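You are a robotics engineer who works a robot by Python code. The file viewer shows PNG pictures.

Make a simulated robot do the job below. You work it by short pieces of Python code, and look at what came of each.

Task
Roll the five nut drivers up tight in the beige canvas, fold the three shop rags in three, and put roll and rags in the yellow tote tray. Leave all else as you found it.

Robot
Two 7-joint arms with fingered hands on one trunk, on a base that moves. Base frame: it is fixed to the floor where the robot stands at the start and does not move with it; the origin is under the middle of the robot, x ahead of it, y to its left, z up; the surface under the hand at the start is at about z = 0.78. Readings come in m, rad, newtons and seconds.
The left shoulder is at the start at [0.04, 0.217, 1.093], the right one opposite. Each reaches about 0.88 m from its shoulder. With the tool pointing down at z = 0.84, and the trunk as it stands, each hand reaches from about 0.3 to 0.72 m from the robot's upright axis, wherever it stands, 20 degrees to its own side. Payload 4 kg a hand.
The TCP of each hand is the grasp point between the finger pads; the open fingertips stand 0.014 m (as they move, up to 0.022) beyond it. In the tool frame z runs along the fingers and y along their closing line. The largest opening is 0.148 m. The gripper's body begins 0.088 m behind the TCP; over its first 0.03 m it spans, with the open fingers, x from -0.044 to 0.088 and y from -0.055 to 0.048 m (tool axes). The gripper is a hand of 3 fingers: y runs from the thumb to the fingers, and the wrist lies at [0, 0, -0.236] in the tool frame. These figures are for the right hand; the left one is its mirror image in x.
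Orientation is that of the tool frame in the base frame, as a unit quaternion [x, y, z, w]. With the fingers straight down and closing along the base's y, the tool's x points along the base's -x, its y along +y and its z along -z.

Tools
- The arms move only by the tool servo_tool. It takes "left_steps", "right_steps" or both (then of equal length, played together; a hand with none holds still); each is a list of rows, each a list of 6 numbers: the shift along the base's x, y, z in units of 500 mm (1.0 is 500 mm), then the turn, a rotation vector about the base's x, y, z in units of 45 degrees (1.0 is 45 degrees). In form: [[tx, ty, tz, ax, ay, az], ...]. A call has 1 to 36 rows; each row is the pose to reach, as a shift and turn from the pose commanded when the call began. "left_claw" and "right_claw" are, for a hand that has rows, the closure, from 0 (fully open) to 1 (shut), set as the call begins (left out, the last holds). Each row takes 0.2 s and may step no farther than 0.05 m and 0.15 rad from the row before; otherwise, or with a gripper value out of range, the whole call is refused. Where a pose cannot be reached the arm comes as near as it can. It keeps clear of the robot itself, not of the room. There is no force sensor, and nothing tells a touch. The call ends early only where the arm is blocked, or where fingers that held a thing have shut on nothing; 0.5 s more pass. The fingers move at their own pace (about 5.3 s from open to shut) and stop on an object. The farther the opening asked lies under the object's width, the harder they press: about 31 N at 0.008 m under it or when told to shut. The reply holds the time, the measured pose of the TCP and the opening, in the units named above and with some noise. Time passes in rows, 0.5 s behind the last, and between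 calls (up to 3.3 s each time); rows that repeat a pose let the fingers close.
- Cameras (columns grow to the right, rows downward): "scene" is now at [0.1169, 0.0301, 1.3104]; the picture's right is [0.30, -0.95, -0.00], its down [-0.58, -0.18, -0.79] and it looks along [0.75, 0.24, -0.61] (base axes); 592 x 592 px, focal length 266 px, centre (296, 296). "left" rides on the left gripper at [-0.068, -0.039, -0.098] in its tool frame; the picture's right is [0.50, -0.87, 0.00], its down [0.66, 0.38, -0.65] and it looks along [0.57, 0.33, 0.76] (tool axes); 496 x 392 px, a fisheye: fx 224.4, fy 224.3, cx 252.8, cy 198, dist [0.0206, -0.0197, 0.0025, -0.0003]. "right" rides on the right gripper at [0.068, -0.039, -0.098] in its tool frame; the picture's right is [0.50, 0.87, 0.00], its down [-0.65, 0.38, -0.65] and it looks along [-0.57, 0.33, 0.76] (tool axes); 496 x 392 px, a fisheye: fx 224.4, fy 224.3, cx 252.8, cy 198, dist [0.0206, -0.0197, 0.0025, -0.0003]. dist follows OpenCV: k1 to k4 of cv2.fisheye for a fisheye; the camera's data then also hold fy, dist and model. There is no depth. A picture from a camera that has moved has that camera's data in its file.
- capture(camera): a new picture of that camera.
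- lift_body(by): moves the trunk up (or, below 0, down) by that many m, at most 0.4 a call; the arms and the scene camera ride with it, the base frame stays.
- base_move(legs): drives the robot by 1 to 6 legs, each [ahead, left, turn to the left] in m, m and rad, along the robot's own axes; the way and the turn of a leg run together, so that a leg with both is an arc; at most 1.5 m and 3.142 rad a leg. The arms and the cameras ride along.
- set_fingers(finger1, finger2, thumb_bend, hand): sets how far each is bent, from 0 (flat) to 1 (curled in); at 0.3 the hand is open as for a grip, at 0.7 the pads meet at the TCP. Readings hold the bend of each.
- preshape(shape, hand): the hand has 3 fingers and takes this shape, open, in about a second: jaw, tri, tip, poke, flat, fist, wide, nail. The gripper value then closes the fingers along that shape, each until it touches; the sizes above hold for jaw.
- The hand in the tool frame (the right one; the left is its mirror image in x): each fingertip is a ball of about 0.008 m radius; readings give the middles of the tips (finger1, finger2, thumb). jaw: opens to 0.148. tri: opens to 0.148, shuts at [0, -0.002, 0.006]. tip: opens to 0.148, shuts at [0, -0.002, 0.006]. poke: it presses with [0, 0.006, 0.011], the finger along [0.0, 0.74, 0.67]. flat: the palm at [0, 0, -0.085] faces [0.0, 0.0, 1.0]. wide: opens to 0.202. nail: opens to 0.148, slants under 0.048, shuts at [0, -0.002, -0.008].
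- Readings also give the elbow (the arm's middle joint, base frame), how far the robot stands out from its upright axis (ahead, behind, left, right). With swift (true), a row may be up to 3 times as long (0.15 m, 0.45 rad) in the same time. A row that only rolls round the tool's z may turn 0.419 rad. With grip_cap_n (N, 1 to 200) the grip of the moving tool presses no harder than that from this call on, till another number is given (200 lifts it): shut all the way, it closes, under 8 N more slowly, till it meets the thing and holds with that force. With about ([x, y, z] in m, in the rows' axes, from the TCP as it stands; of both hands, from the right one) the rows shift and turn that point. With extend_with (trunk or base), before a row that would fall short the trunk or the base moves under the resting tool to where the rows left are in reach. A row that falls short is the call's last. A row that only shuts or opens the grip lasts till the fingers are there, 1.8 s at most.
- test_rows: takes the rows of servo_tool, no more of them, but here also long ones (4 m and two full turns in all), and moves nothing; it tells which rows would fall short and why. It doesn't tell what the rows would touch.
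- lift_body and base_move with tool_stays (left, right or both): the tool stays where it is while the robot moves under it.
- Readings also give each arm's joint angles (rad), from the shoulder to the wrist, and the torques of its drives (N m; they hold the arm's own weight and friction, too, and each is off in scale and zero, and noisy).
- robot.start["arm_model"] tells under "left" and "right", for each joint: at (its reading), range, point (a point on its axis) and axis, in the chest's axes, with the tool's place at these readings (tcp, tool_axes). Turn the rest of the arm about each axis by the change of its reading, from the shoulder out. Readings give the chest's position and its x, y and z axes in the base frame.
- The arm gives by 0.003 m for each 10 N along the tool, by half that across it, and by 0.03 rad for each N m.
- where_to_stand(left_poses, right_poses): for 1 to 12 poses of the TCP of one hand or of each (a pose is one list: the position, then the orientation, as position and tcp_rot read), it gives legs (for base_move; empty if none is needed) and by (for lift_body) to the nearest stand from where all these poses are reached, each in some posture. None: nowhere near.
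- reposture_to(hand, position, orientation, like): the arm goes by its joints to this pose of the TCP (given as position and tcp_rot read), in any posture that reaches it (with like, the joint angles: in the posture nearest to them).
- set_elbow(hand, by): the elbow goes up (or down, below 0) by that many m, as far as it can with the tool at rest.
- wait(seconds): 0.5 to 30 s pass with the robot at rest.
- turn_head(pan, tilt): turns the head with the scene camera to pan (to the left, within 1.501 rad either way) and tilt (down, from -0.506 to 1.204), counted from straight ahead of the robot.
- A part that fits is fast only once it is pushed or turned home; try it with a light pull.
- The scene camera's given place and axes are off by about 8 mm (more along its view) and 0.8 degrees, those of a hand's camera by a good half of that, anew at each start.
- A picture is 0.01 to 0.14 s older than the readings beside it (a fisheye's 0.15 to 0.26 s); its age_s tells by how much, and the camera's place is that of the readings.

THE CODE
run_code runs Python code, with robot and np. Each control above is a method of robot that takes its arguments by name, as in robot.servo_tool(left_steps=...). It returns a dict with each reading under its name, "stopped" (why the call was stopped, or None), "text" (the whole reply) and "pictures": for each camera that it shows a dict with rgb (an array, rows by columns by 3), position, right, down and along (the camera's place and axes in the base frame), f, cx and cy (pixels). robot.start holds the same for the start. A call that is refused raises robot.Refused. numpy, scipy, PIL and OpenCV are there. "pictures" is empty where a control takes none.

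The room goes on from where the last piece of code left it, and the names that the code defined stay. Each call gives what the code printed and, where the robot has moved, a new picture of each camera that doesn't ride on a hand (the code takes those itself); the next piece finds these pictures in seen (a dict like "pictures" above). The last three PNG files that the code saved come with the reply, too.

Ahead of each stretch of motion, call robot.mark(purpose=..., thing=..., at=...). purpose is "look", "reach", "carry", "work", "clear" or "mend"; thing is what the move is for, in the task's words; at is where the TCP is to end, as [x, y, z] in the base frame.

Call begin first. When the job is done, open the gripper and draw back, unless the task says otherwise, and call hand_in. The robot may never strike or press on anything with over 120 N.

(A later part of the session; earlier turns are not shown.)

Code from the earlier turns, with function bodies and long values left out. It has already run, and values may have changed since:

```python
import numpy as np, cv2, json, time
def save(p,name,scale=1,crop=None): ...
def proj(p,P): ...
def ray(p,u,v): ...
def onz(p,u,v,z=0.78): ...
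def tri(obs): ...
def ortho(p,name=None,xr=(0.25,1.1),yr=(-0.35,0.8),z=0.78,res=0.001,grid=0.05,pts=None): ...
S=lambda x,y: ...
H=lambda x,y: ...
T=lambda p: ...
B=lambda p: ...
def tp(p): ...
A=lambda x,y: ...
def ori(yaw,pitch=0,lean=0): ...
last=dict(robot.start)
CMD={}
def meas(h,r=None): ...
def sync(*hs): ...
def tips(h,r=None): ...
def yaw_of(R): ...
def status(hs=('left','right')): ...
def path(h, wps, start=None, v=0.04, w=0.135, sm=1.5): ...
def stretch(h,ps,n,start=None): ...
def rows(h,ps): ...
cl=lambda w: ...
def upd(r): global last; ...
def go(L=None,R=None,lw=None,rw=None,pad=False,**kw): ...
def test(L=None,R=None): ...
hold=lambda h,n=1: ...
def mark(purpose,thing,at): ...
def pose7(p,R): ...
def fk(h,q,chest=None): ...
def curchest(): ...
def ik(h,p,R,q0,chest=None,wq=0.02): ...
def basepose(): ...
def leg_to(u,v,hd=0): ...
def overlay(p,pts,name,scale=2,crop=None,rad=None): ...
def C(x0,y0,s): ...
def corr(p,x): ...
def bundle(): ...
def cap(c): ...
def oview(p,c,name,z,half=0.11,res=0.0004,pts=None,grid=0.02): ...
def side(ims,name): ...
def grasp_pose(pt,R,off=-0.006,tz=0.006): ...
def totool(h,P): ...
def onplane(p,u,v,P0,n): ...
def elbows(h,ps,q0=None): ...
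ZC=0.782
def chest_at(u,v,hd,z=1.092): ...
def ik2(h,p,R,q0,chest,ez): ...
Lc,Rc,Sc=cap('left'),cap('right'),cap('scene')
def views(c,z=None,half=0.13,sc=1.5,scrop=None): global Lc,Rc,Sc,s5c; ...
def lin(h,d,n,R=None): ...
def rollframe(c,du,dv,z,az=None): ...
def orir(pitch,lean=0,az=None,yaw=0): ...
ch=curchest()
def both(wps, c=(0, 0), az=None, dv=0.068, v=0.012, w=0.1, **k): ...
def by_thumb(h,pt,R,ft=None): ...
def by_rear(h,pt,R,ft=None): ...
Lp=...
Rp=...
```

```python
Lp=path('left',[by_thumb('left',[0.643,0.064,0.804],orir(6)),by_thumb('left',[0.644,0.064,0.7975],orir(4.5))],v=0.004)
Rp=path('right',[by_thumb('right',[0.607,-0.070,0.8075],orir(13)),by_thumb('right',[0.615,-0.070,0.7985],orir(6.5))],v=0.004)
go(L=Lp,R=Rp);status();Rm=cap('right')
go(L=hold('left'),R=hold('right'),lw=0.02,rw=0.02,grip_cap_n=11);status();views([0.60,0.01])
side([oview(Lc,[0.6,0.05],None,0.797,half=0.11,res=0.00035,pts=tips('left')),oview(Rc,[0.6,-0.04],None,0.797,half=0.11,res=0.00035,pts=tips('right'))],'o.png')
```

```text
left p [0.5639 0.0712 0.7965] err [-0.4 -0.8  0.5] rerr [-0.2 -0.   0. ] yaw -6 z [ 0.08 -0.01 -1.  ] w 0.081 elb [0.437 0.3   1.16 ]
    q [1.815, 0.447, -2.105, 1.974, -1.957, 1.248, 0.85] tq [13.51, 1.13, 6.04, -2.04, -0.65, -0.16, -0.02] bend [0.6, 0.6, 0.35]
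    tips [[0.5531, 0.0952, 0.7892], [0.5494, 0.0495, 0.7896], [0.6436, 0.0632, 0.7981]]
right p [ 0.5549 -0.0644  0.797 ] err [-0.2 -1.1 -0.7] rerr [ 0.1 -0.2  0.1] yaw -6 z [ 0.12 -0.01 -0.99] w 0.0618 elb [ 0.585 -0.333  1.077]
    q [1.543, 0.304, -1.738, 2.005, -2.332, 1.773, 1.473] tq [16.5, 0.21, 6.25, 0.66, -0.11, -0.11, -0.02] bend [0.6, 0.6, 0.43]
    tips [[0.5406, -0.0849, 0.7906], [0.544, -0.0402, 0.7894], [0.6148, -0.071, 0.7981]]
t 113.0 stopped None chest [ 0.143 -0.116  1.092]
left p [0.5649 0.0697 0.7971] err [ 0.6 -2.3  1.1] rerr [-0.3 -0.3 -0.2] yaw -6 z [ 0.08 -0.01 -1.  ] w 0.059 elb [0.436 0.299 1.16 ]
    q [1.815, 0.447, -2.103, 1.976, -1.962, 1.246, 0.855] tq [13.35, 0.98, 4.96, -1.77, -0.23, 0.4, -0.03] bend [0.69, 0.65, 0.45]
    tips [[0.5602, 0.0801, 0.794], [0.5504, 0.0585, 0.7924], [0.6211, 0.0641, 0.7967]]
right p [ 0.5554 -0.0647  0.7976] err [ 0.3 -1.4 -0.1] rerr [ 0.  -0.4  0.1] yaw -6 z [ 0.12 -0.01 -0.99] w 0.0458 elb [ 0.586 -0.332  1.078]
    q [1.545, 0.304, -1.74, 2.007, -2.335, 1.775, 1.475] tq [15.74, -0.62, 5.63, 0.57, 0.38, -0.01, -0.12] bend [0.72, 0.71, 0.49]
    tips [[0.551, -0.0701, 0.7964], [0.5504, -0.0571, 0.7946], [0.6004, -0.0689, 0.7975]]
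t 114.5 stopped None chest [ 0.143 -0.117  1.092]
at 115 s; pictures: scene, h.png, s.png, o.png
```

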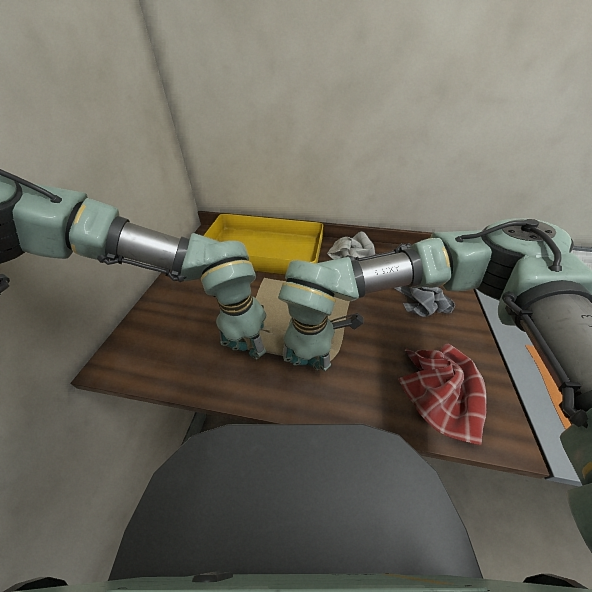

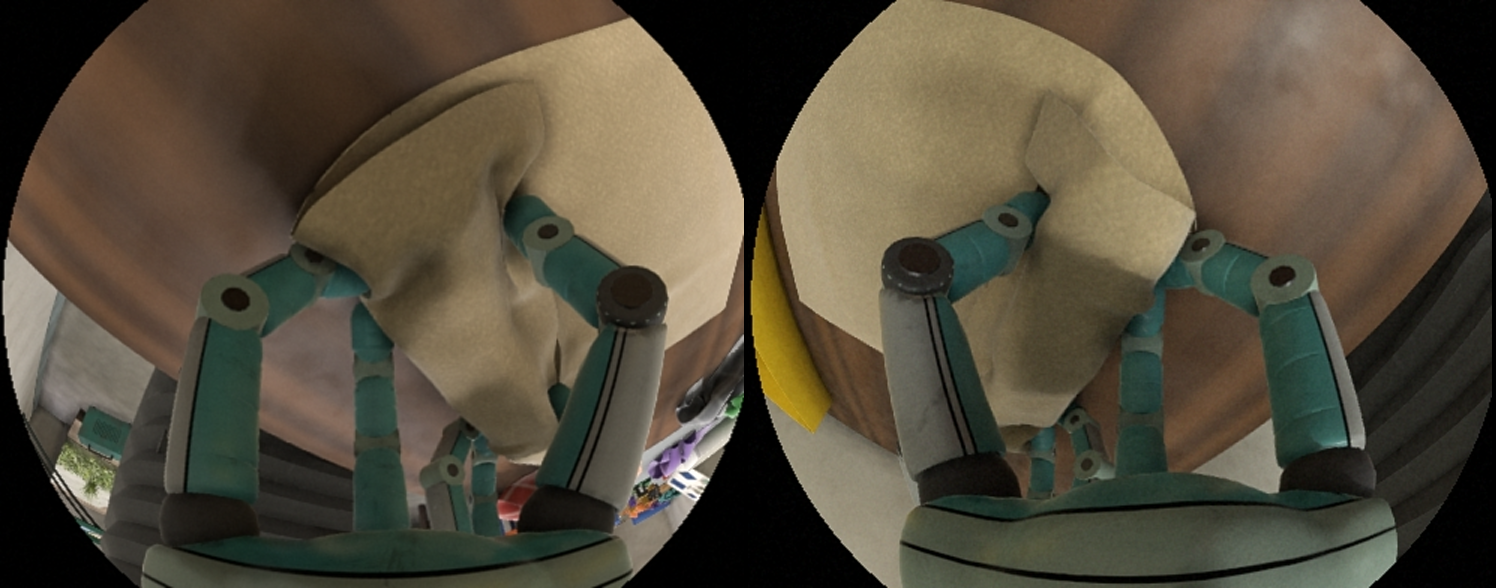

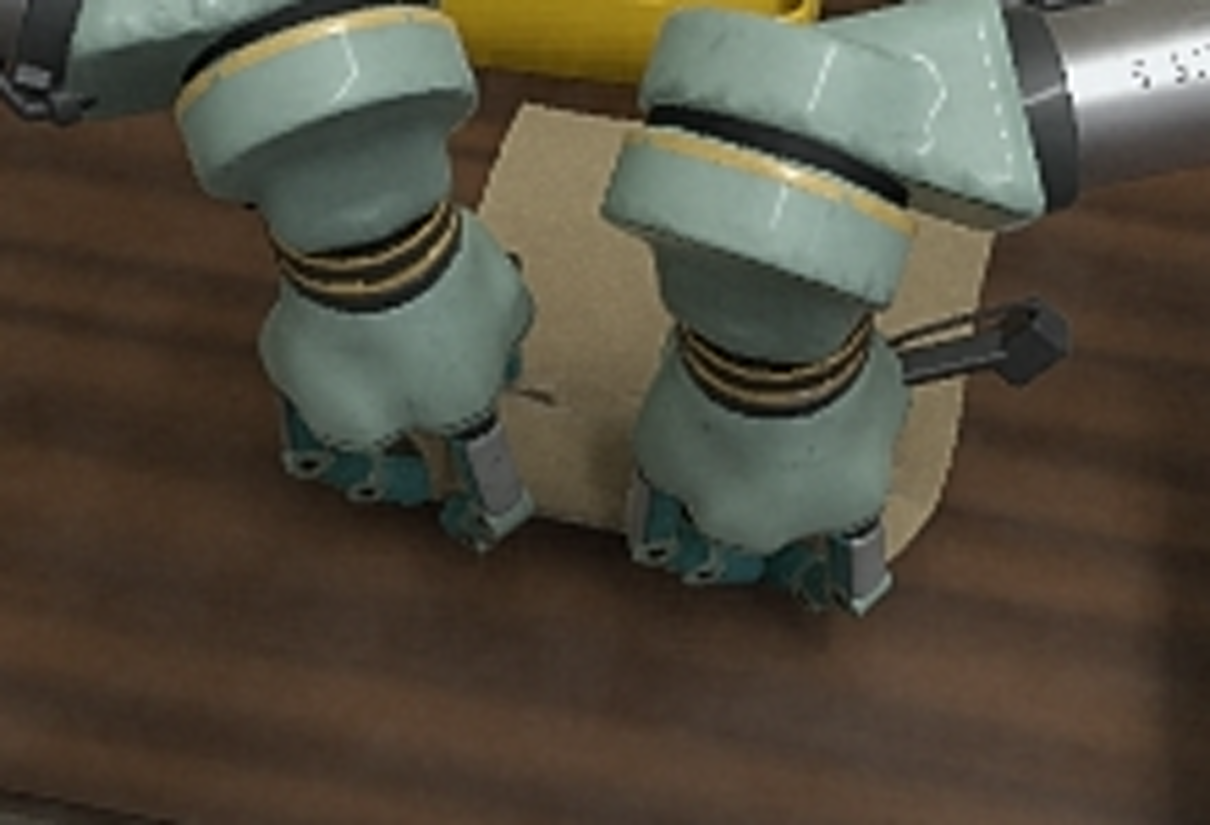

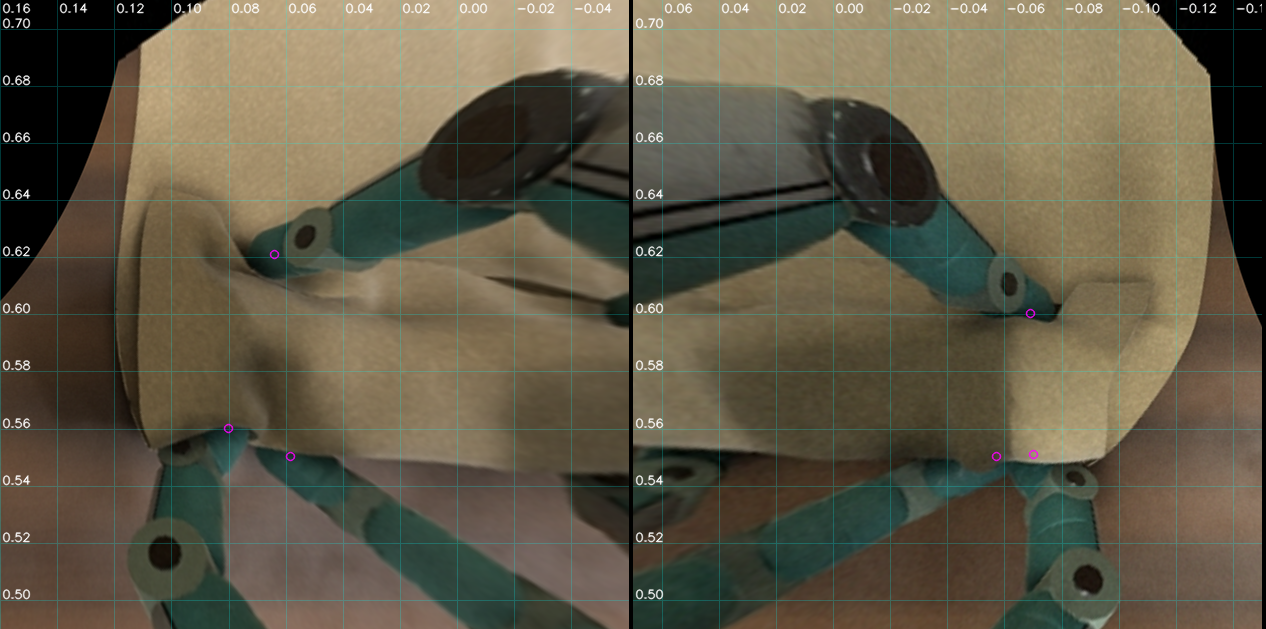

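```python
def turn(h,pt_end,p0,p1,n,ft=None,anchor=2,zmid=0):
    ft=np.array(last[h+'_fingertips']) if ft is None else ft
    a=ft[2] if anchor==2 else (ft[0]+ft[1])/2
    p,R=CMD[h];s=p+R.apply(a);out=[]
    for i in range(1,n+1):
        t=i/n;t=0.5*t+0.5*(3*t*t-2*t**3);Ri=orir(p0+(p1-p0)*t);P=s+(np.array(pt_end)-s)*t+[0,0,zmid*np.sin(np.pi*t)];out.append((P-Ri.apply(a),Ri))
    return out
tl,tr=tips('left')[2],tips('right')[2]
d=rollframe([0,0],-1,0,0)
Lp=turn('left',np.r_[(tl+d*0.072)[:2],0.7945],4.5,-55,14);Rp=turn('right',np.r_[(tr+d*0.068)[:2],0.7945],6.5,-55,14)
r=test(L=Lp,R=Rp)
if 'every row' in r['text']:
    go(L=Lp,R=Rp);status();views([0.56,0.01])
```

```text
every row is in reach
left fingertips at the last pose, as now bent (base frame): [[0.443, 0.282, 0.839], [0.445, 0.271, 0.841], [0.462, 0.283, 0.814]]
right fingertips at the last pose, as now bent (base frame): [[0.489, 0.145, 0.834], [0.486, 0.155, 0.834], [0.509, 0.157, 0.8]]
left p [0.5218 0.0732 0.8439] err [ 0.2 -0.9  0.3] rerr [ 0.  -0.2  0. ] yaw -6 z [-0.81  0.09 -0.58] w 0.0166 elb [0.493 0.173 1.116]
    q [1.695, 0.059, -2.309, 1.073, -1.522, 2.395, -0.449] tq [18.42, 1.54, 4.94, -3.13, -0.01, 0.62, -0.07] bend [0.7, 0.7, 0.57]
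    tips [[0.5163, 0.0793, 0.8379], [0.5135, 0.0675, 0.8392], [0.5361, 0.0714, 0.8133]]
right p [ 0.5126 -0.0619  0.8344] err [ 1.  -1.9  0. ] rerr [ 0.  -0.3 -0.1] yaw -6 z [-0.81  0.09 -0.58] w 0.0194 elb [ 0.578 -0.332  1.016]
    q [1.36, 0.3, -1.593, 1.314, -1.529, 2.077, 0.618] tq [18.86, 0.25, 6.03, 0.96, 0.6, 0.17, -0.1] bend [0.7, 0.7, 0.57]
    tips [[0.5063, -0.0669, 0.8301], [0.5062, -0.0549, 0.8309], [0.5264, -0.0629, 0.8067]]
t 120.4 stopped None chest [ 0.144 -0.117  1.09 ]
at 120 s; pictures: scene, h.png, s.png
```

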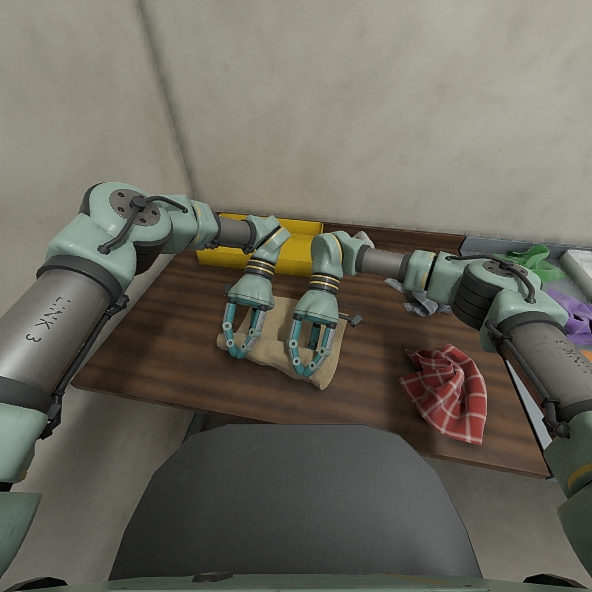

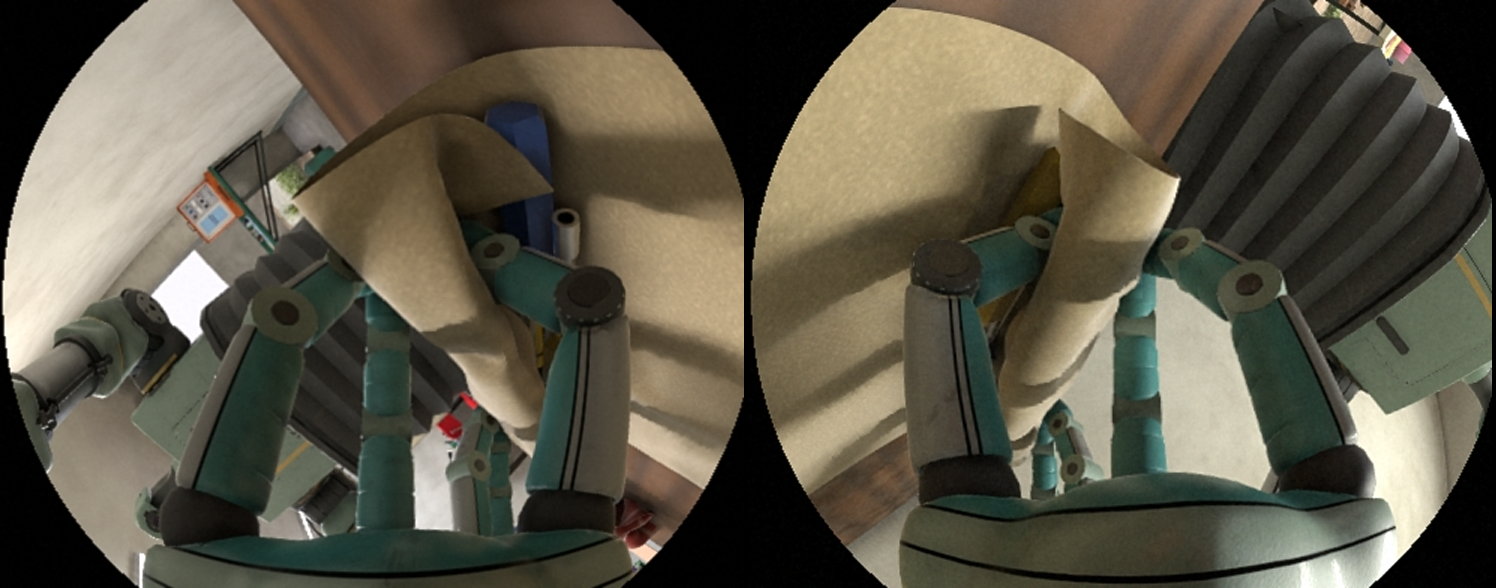

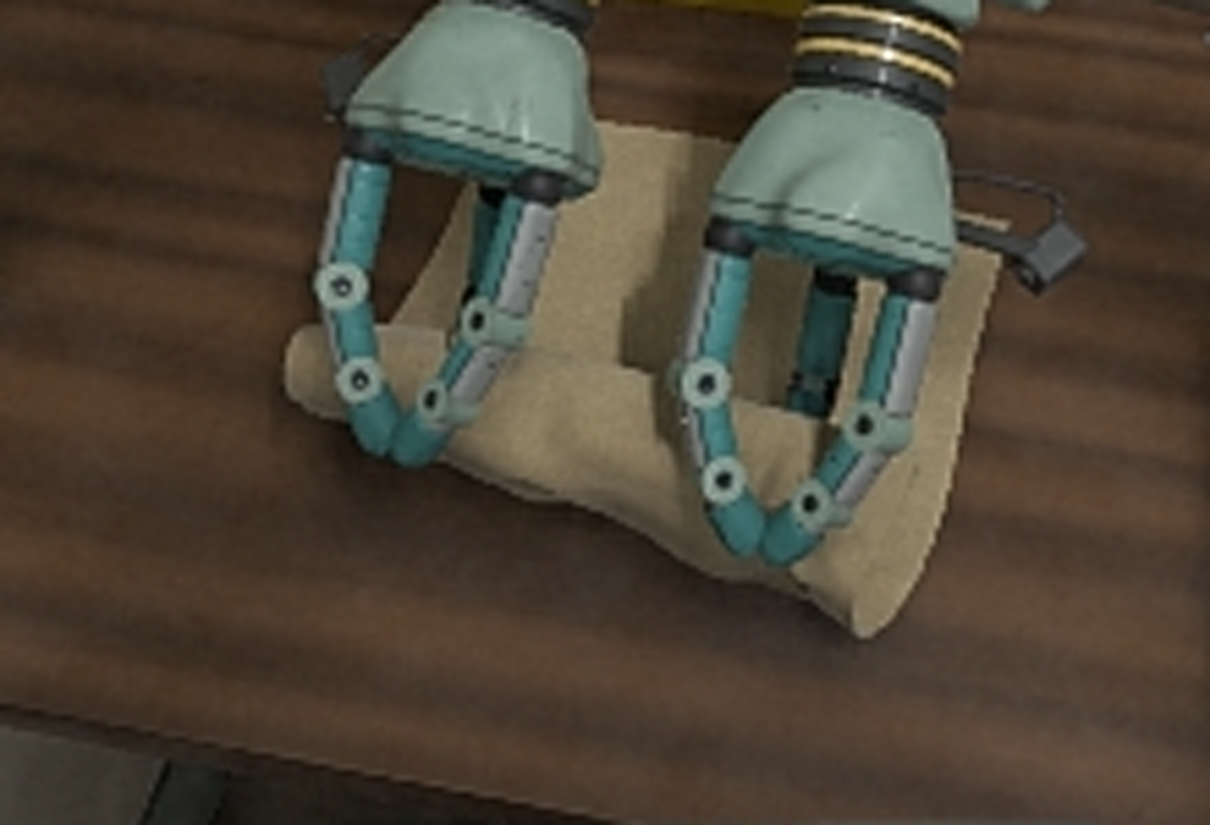

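```python
side([oview(Lc,[0.55,0.05],None,0.792,half=0.11,res=0.00035,pts=tips('left')),oview(Rc,[0.55,-0.04],None,0.792,half=0.11,res=0.00035,pts=tips('right'))],'o.png')
def bright(im,g=0.6): return (255*(im/255.)**g).astype(np.uint8)
def zoom2(cl_,cr_,s=4,g=0.7,name='x.png'):
    side([bright(overlay(Lc,[],name,s,cl_),g),bright(overlay(Rc,[],name,s,cr_),g)],name)
zoom2((190,30,420,330),(90,30,320,330),3.3)
print(Lc['position'],Rc['position']);oview(Sc,[0.6,0.0],'o2.png',ZC,half=0.2,res=0.0005,grid=0.05);
```

```text
[0.6288 0.1319 0.8678] [ 0.6139 -0.1365  0.8578]
at 120 s; pictures: o.png, x.png, o2.png
```

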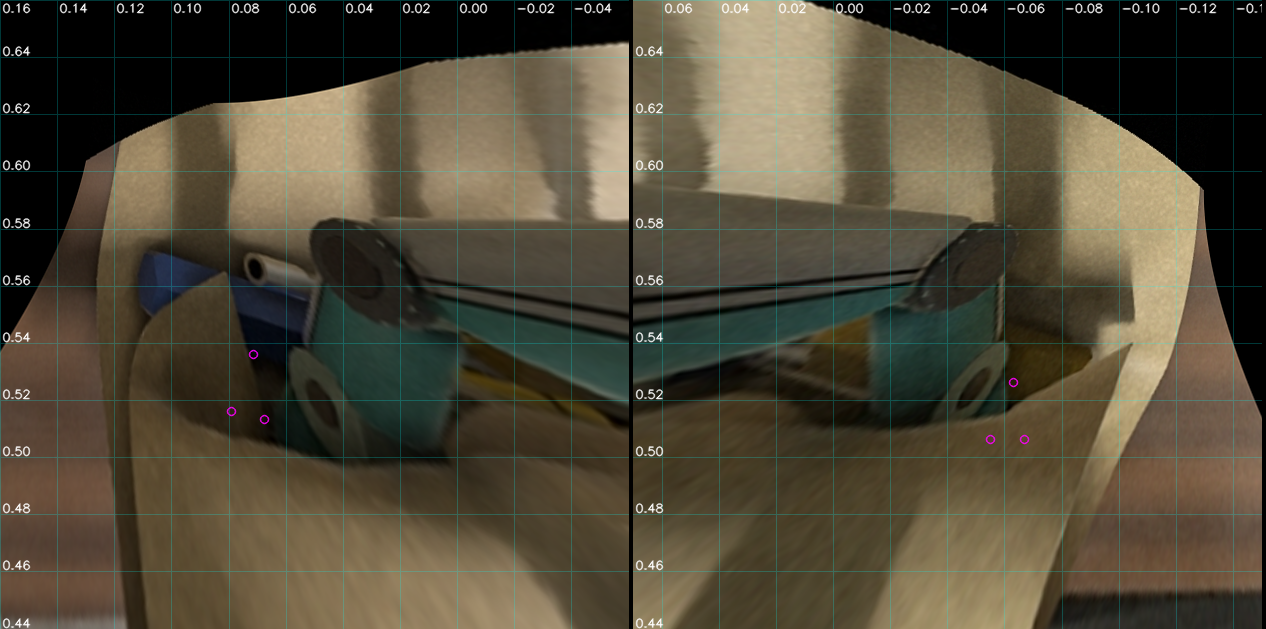

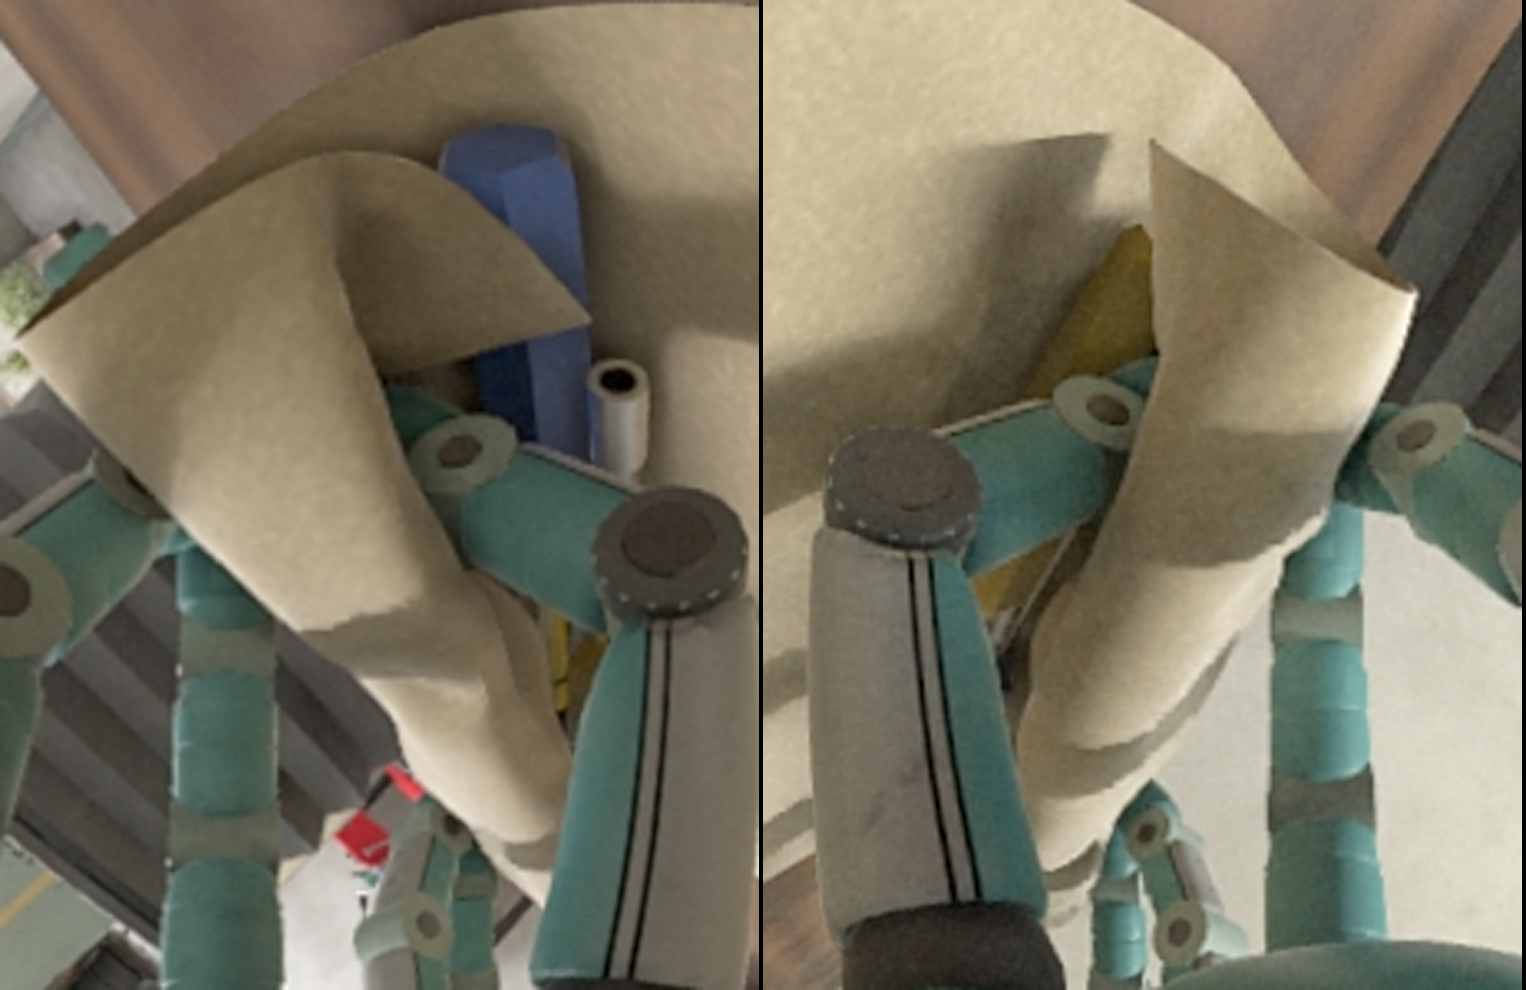

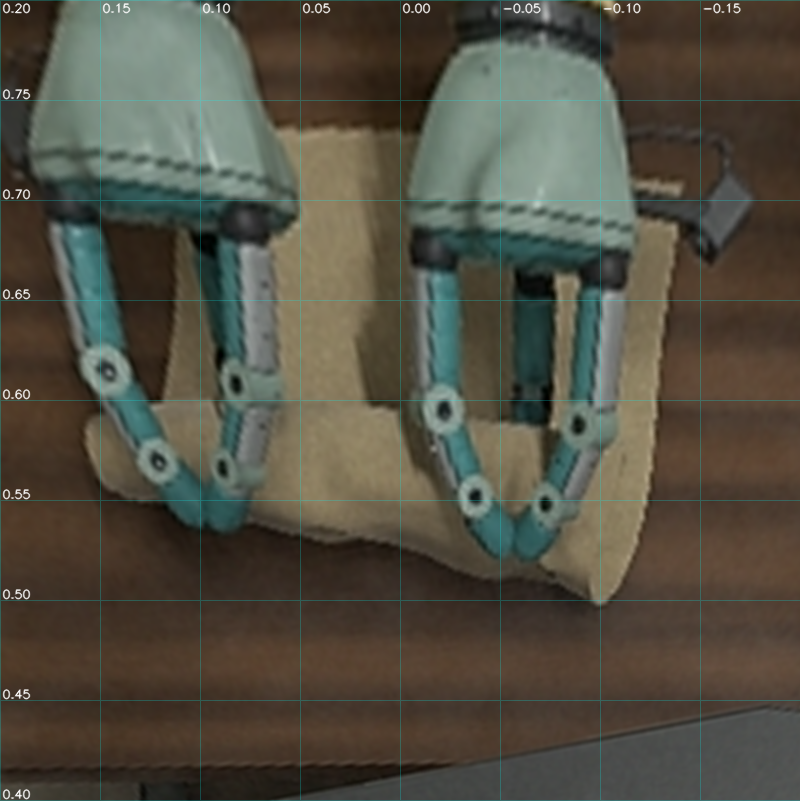

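```python
PT=-52
def outpath(h,s,pts): return path(h,[by_thumb(h,p,orir(PT)) for p in pts],v=0.006,w=0.05)
Lp=outpath('left',1,[[0.555,0.070,0.815],[0.574,0.068,0.808],[0.580,0.067,0.7915]])
Rp=outpath('right',-1,[[0.540,-0.064,0.812],[0.556,-0.066,0.806],[0.562,-0.067,0.7915]])
Lo=path('left',[(Lp[-1][0]+rollframe([0,0],0,0.075,0.002),None)],start=Lp[-1],v=0.012);Ro_=path('right',[(Rp[-1][0]+rollframe([0,0],0,-0.075,0.002),None)],start=Rp[-1],v=0.012)
r=test(L=Lp+Lo,R=stretch('right',Rp,len(Lp))+Ro_)
if 'every row' in r['text']:
    go(L=Lp,R=Rp,lw=0.008,rw=0.008,grip_cap_n=9);status();views([0.56,0.01]);zoom2((190,30,420,330),(90,30,320,330),3.3)
```

```text
every row is in reach
left fingertips at the last pose, as now bent (base frame): [[0.458, 0.366, 0.818], [0.46, 0.354, 0.819], [0.48, 0.367, 0.794]]
right fingertips at the last pose, as now bent (base frame): [[0.547, 0.082, 0.815], [0.543, 0.093, 0.816], [0.565, 0.094, 0.792]]
left p [0.5647 0.0677 0.8217] err [ 0.4 -1.2  0.3] rerr [ 0.1 -0.   0.1] yaw -6 z [-0.78  0.08 -0.62] w 0.0139 elb [0.5   0.128 1.082]
    q [1.604, -0.068, -2.384, 0.728, -1.66, 2.566, -0.74] tq [19.14, 1.28, 3.73, -4.08, 0.03, 0.55, -0.01] bend [0.72, 0.71, 0.59]
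    tips [[0.5615, 0.0725, 0.815], [0.5593, 0.0625, 0.8158], [0.5772, 0.0659, 0.8013]]
right p [ 0.5472 -0.0669  0.8182] err [ 0.3 -1.1 -0.3] rerr [ 0.2  0.1 -0.1] yaw -6 z [-0.78  0.09 -0.61] w 0.0144 elb [ 0.58  -0.318  1.024]
    q [1.389, 0.264, -1.66, 1.161, -1.569, 2.126, 0.463] tq [19.89, -0.42, 6.54, 0.83, 0.8, 0.4, -0.07] bend [0.71, 0.71, 0.58]
    tips [[0.5428, -0.0722, 0.8119], [0.5425, -0.0604, 0.8142], [0.5596, -0.0685, 0.7932]]
t 123.9 stopped None chest [ 0.144 -0.117  1.091]
at 124 s; pictures: scene, h.png, s.png, x.png
```

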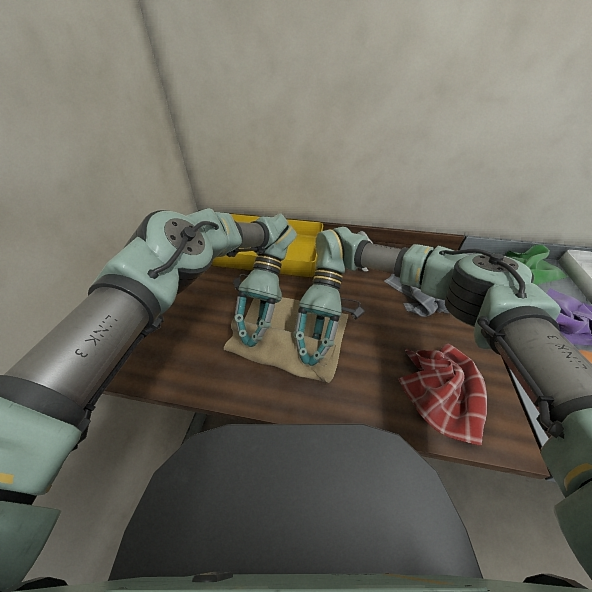

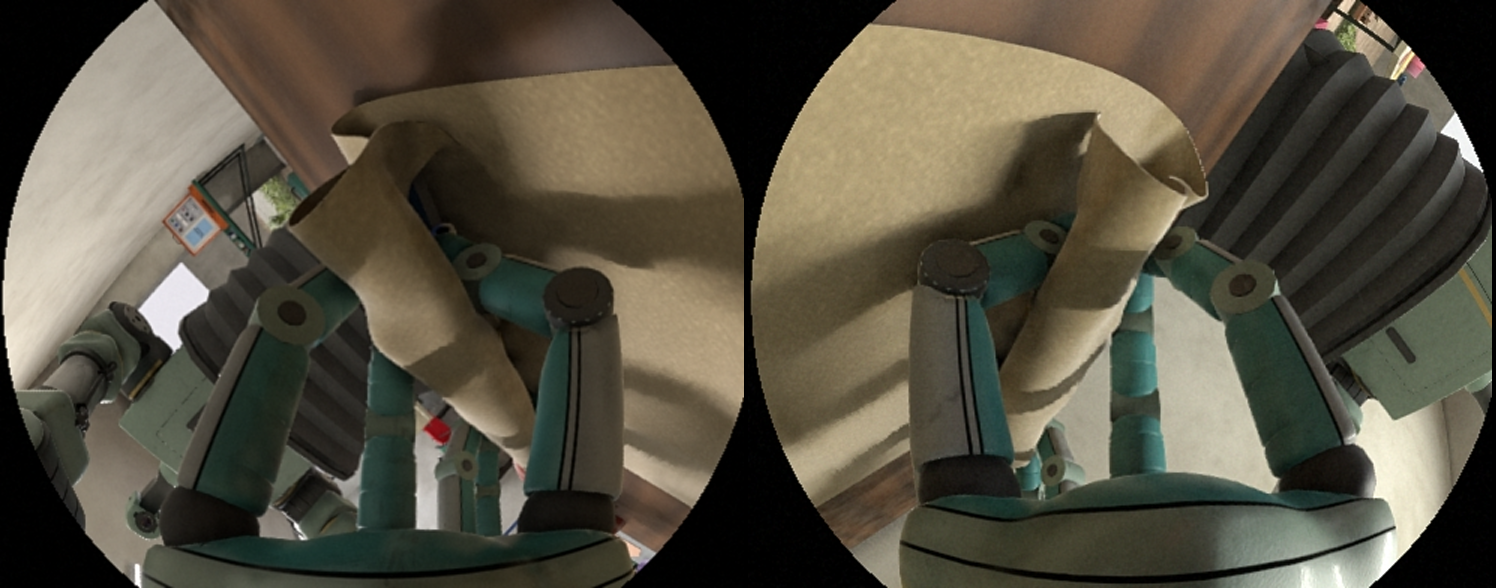

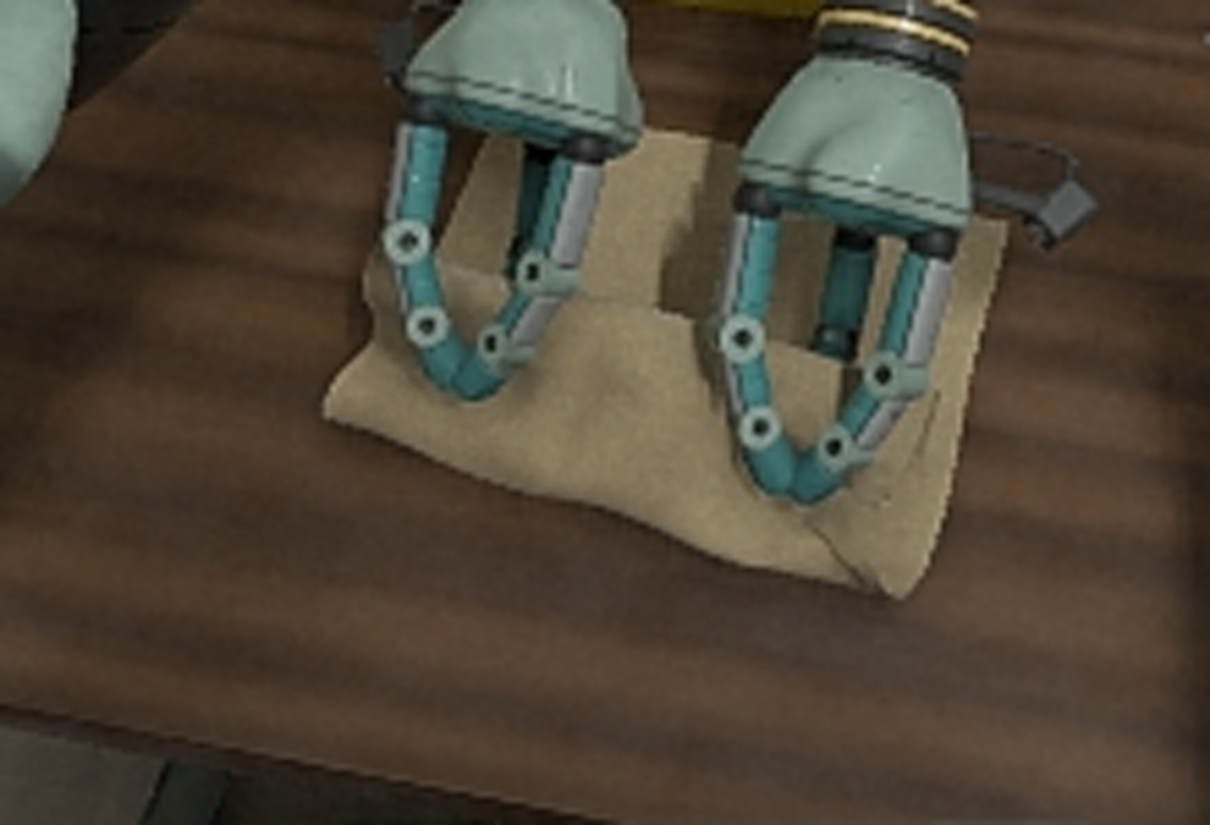

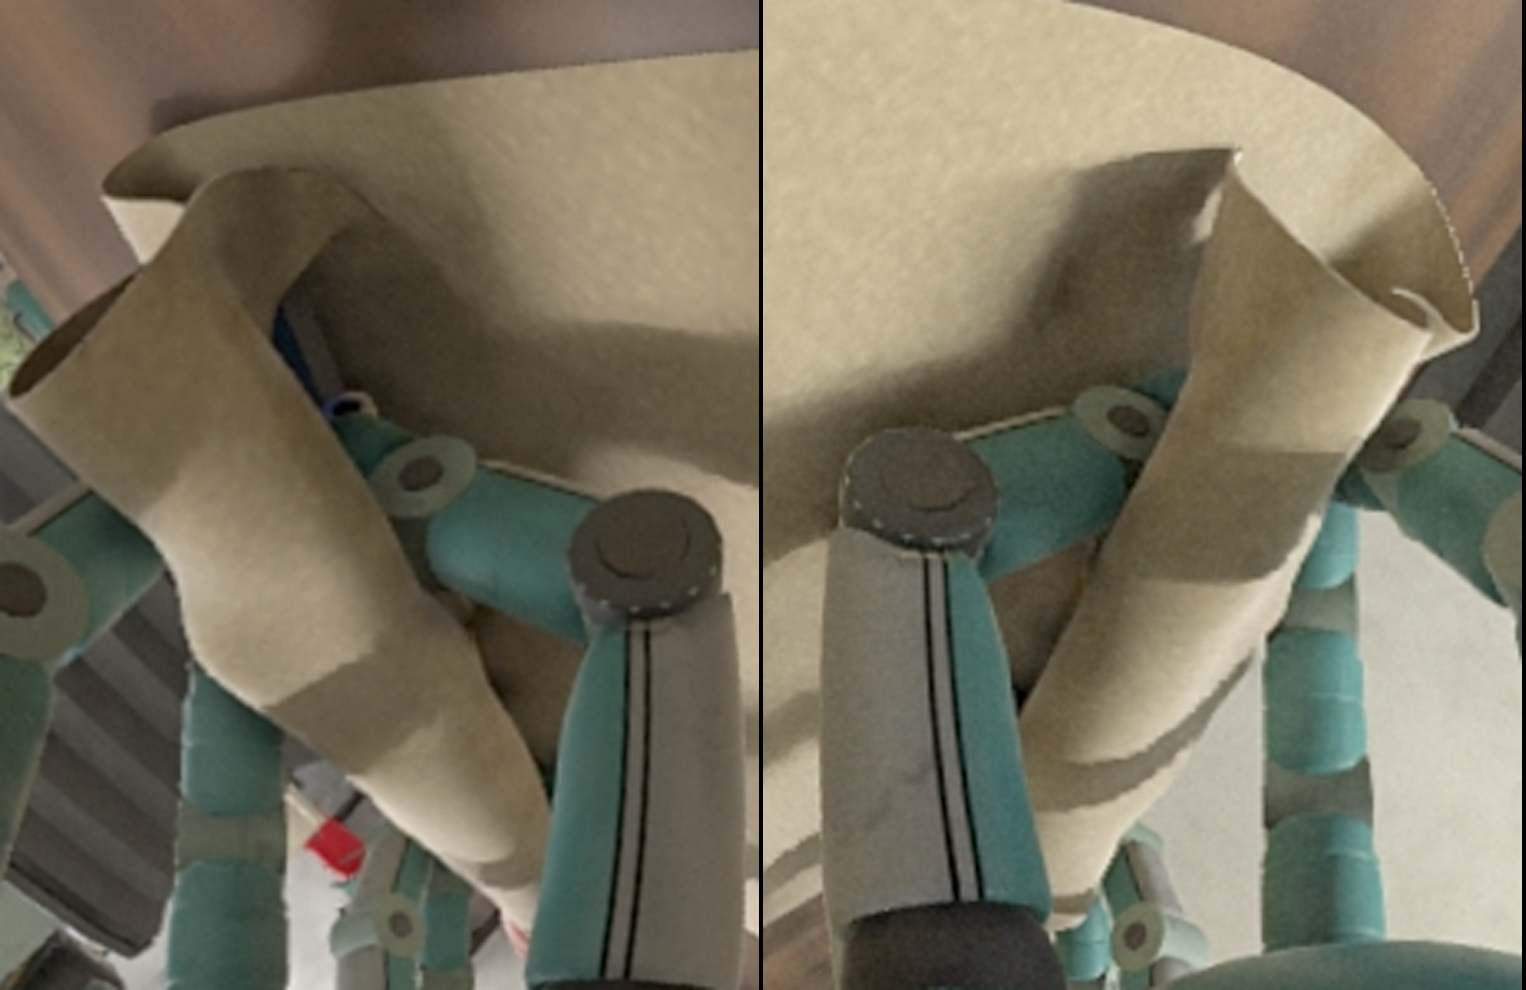

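```python
print([onz(Sc,*s5c(*q),0.787).round(4) for q in[(325,410),(520,490),(720,560),(900,598)]],[onz(Sc,*s5c(*q),0.781).round(4) for q in[(640,130),(1007,222)]])
PT=-50
Lp=path('left',[by_thumb('left',p,orir(PT)) for p in[[0.585,0.065,0.798],[0.584,0.065,0.7925],[0.548,0.069,0.7925]]],v=0.005,w=0.05)
Rp=path('right',[by_thumb('right',p,orir(PT)) for p in[[0.562,-0.0685,0.7925],[0.561,-0.0685,0.7915],[0.533,-0.0655,0.7915]]],v=0.005,w=0.05)
r=test(L=Lp,R=Rp)
if 'every row' in r['text']:
    go(L=Lp,R=Rp);status();views([0.56,0.01]);zoom2((190,30,420,330),(90,30,320,330),3.3)
```

```text
[array([0.5501, 0.1276, 0.787 ]), array([0.5299, 0.039 , 0.787 ]), array([ 0.5157, -0.0434,  0.787 ]), array([ 0.5134, -0.1115,  0.787 ])] [array([0.7347, 0.0393, 0.781 ]), array([ 0.7093, -0.1403,  0.781 ])]
every row is in reach
left fingertips at the last pose, as now bent (base frame): [[0.456, 0.284, 0.805], [0.458, 0.274, 0.807], [0.473, 0.285, 0.792]]
right fingertips at the last pose, as now bent (base frame): [[0.5, 0.144, 0.808], [0.495, 0.154, 0.81], [0.514, 0.155, 0.791]]
left p [0.5343 0.0703 0.8123] err [-0.5 -0.7 -0.2] rerr [ 0.1 -0.1  0.1] yaw -6 z [-0.76  0.08 -0.64] w 0.0138 elb [0.493 0.182 1.088]
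    q [1.604, 0.091, -2.162, 1.044, -1.658, 2.346, -0.363] tq [17.28, 0.43, 4.86, -2.48, -0.06, 0.68, -0.15] bend [0.72, 0.71, 0.59]
    tips [[0.5313, 0.075, 0.8055], [0.5291, 0.065, 0.8062], [0.5475, 0.0683, 0.7923]]
right p [ 0.5193 -0.0649  0.8154] err [-0.4 -1.1 -0.6] rerr [ 0.2 -0.  -0.2] yaw -6 z [-0.76  0.09 -0.64] w 0.0141 elb [ 0.577 -0.336  1.015]
    q [1.356, 0.311, -1.604, 1.342, -1.573, 2.011, 0.649] tq [19.27, 0.28, 5.96, 0.19, 0.73, 0.42, -0.03] bend [0.71, 0.71, 0.59]
    tips [[0.5151, -0.0701, 0.8089], [0.5156, -0.0596, 0.8091], [0.5334, -0.0662, 0.7934]]
t 127.4 stopped None chest [ 0.144 -0.117  1.091]
at 127 s; pictures: scene, h.png, s.png, x.png
```

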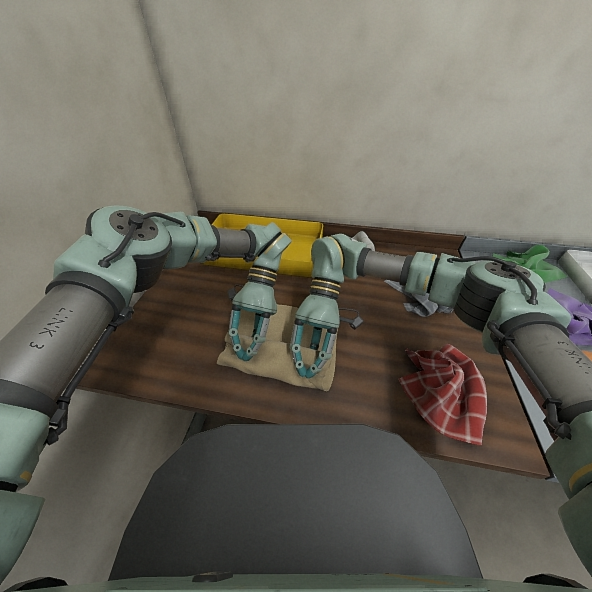

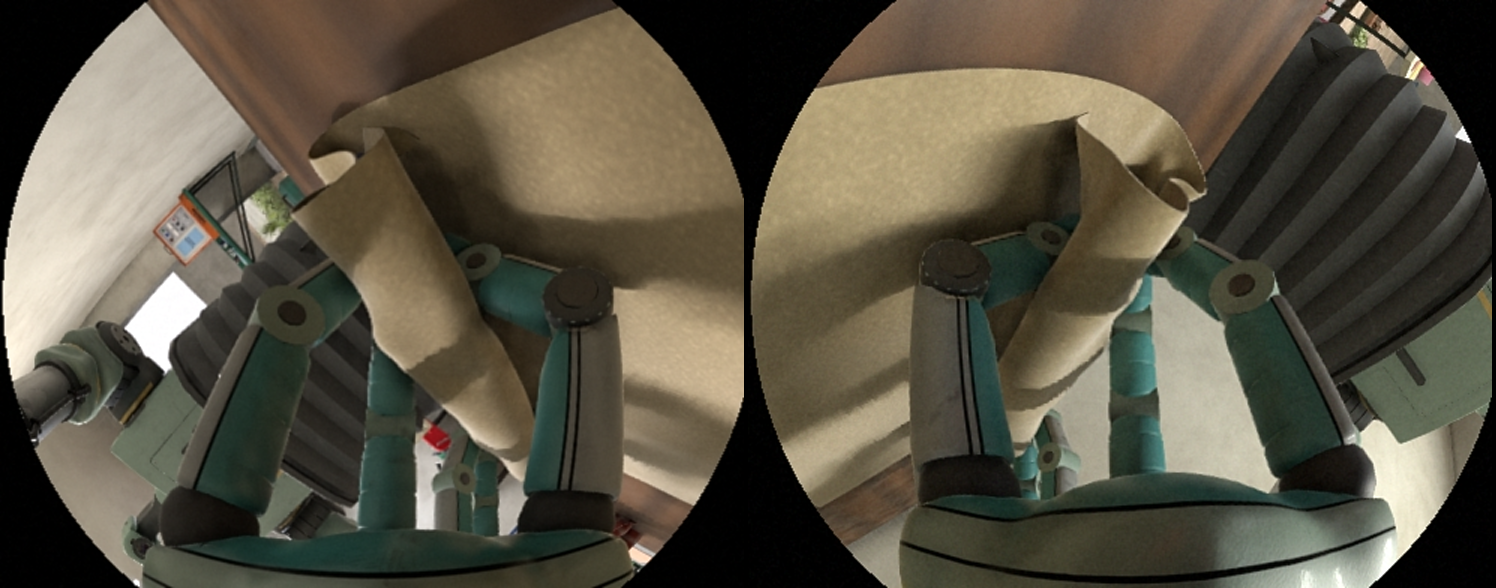

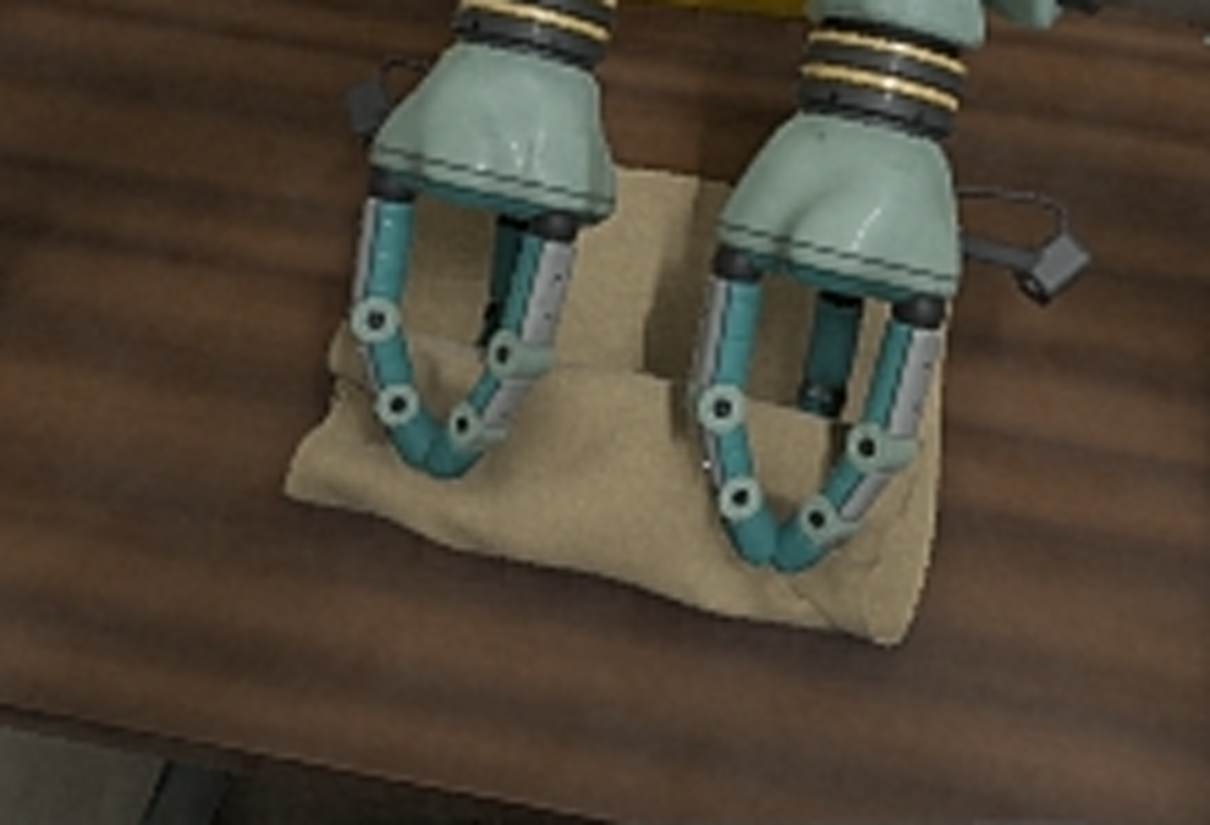

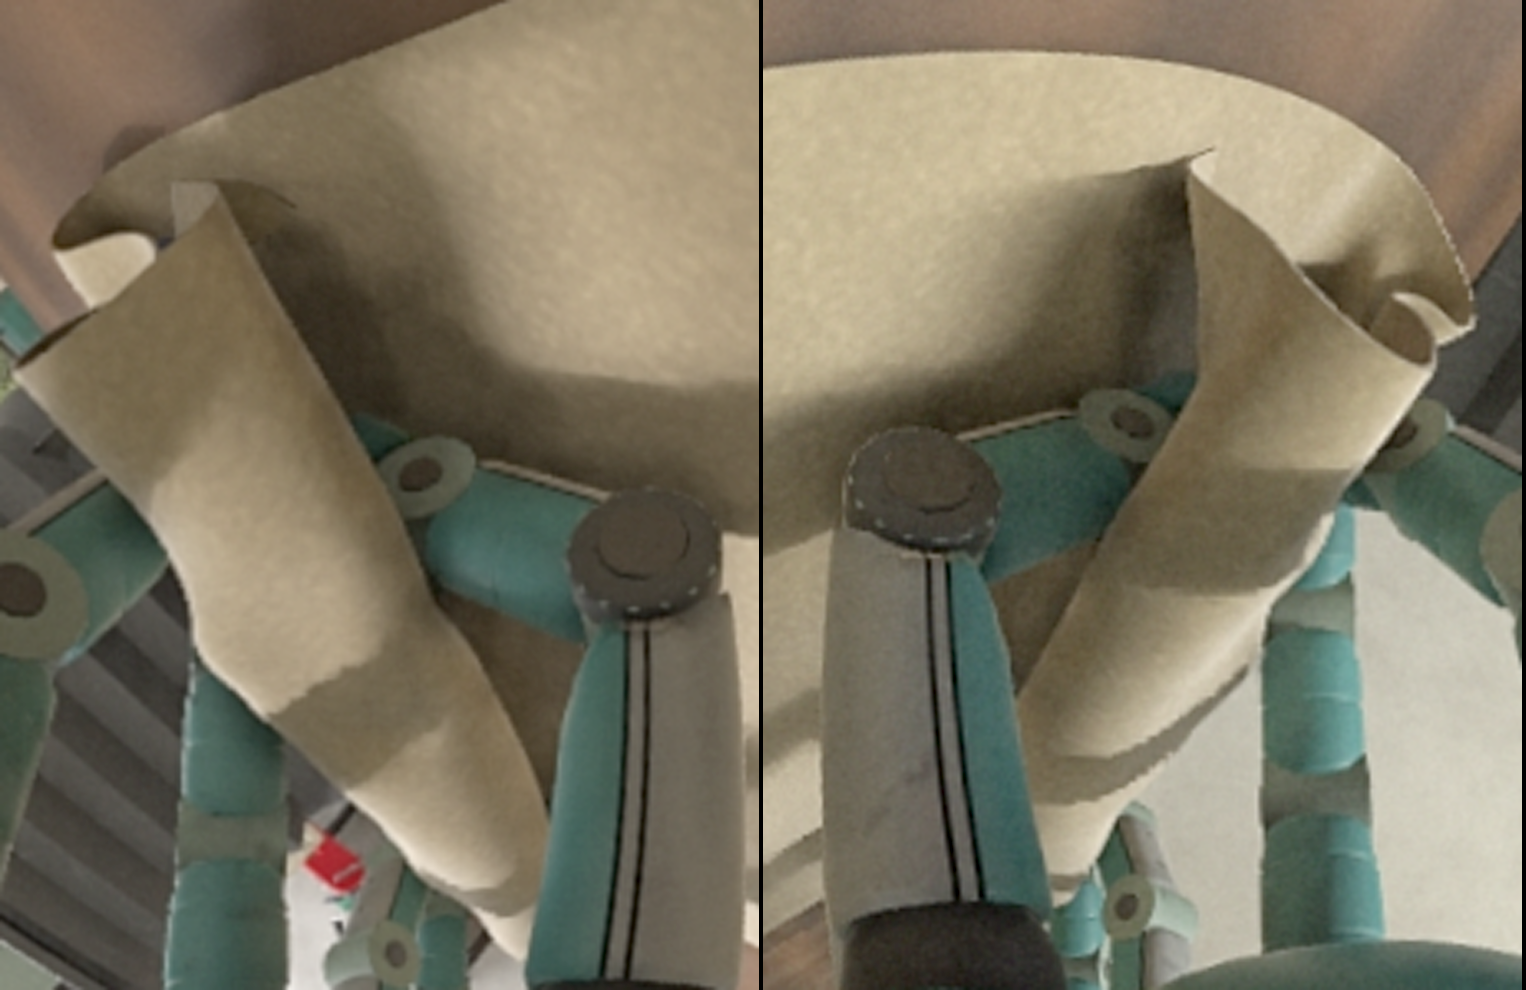

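```python
def offs(h,du,dv,dz): return CMD[h][0]+rollframe([0,0],du,dv,dz)
Lp=hold('left',3)+path('left',[(offs('left',0.001,0.068,0.0),None,0.012),(offs('left',0.012,0.078,0.02),orir(-42),0.015),(offs('left',0.0,0.045,0.065),orir(-12),0.025)])
Rp=hold('right',3)+path('right',[(offs('right',0.001,-0.068,-0.002),None,0.012),(offs('right',0.012,-0.078,0.02),orir(-42),0.015),(offs('right',0.0,-0.045,0.062),orir(-12),0.025)])
print(elbows('left',Lp)[::3,:3].round(3));r=test(L=Lp,R=Rp)
if 'every row' in r['text']:
    go(L=Lp,R=Rp,lw=0.036,rw=0.036);status();views([0.54,0.01])
    side([oview(Lc,[0.55,0.05],None,0.797,half=0.11,res=0.00035),oview(Rc,[0.55,-0.04],None,0.797,half=0.11,res=0.00035)],'o.png')
```

```text
[[0.495 0.175 1.085]
 [0.494 0.177 1.085]
 [0.491 0.192 1.089]
 [0.485 0.212 1.099]
 [0.45  0.285 1.139]
 [0.418 0.328 1.152]]
every row is in reach
left fingertips at the last pose, as now bent (base frame): [[0.448, 0.329, 0.87], [0.449, 0.318, 0.87], [0.468, 0.33, 0.87]]
right fingertips at the last pose, as now bent (base frame): [[0.518, 0.103, 0.87], [0.514, 0.113, 0.87], [0.539, 0.116, 0.868]]
left p [0.5386 0.1147 0.8774] err [-0.9 -1.  -0.1] rerr [-0.4  0.1 -0.2] yaw -6 z [-0.21  0.02 -0.98] w 0.0376 elb [0.416 0.329 1.158]
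    q [1.798, 0.553, -1.836, 1.815, -1.824, 1.826, 0.323] tq [14.86, 0.09, 7.04, -2.4, -0.25, 0.19, -0.1] bend [0.6, 0.6, 0.6]
    tips [[0.5276, 0.1393, 0.8742], [0.5229, 0.0939, 0.8739], [0.5624, 0.1122, 0.8662]]
right p [ 0.5143 -0.1096  0.8776] err [-0.7 -1.  -0.4] rerr [ 0.2  0.  -0.1] yaw -6 z [-0.21  0.02 -0.98] w 0.0366 elb [ 0.578 -0.395  1.103]
    q [1.602, 0.48, -1.546, 2.033, -1.92, 1.854, 1.267] tq [16.39, 0.84, 5.62, -0.82, 0.25, -0.11, -0.05] bend [0.6, 0.6, 0.6]
    tips [[0.4982, -0.1294, 0.8746], [0.5024, -0.0871, 0.8742], [0.5384, -0.1118, 0.8669]]
t 132.2 stopped None chest [ 0.143 -0.117  1.091]
at 132 s; pictures: scene, h.png, s.png, o.png
```

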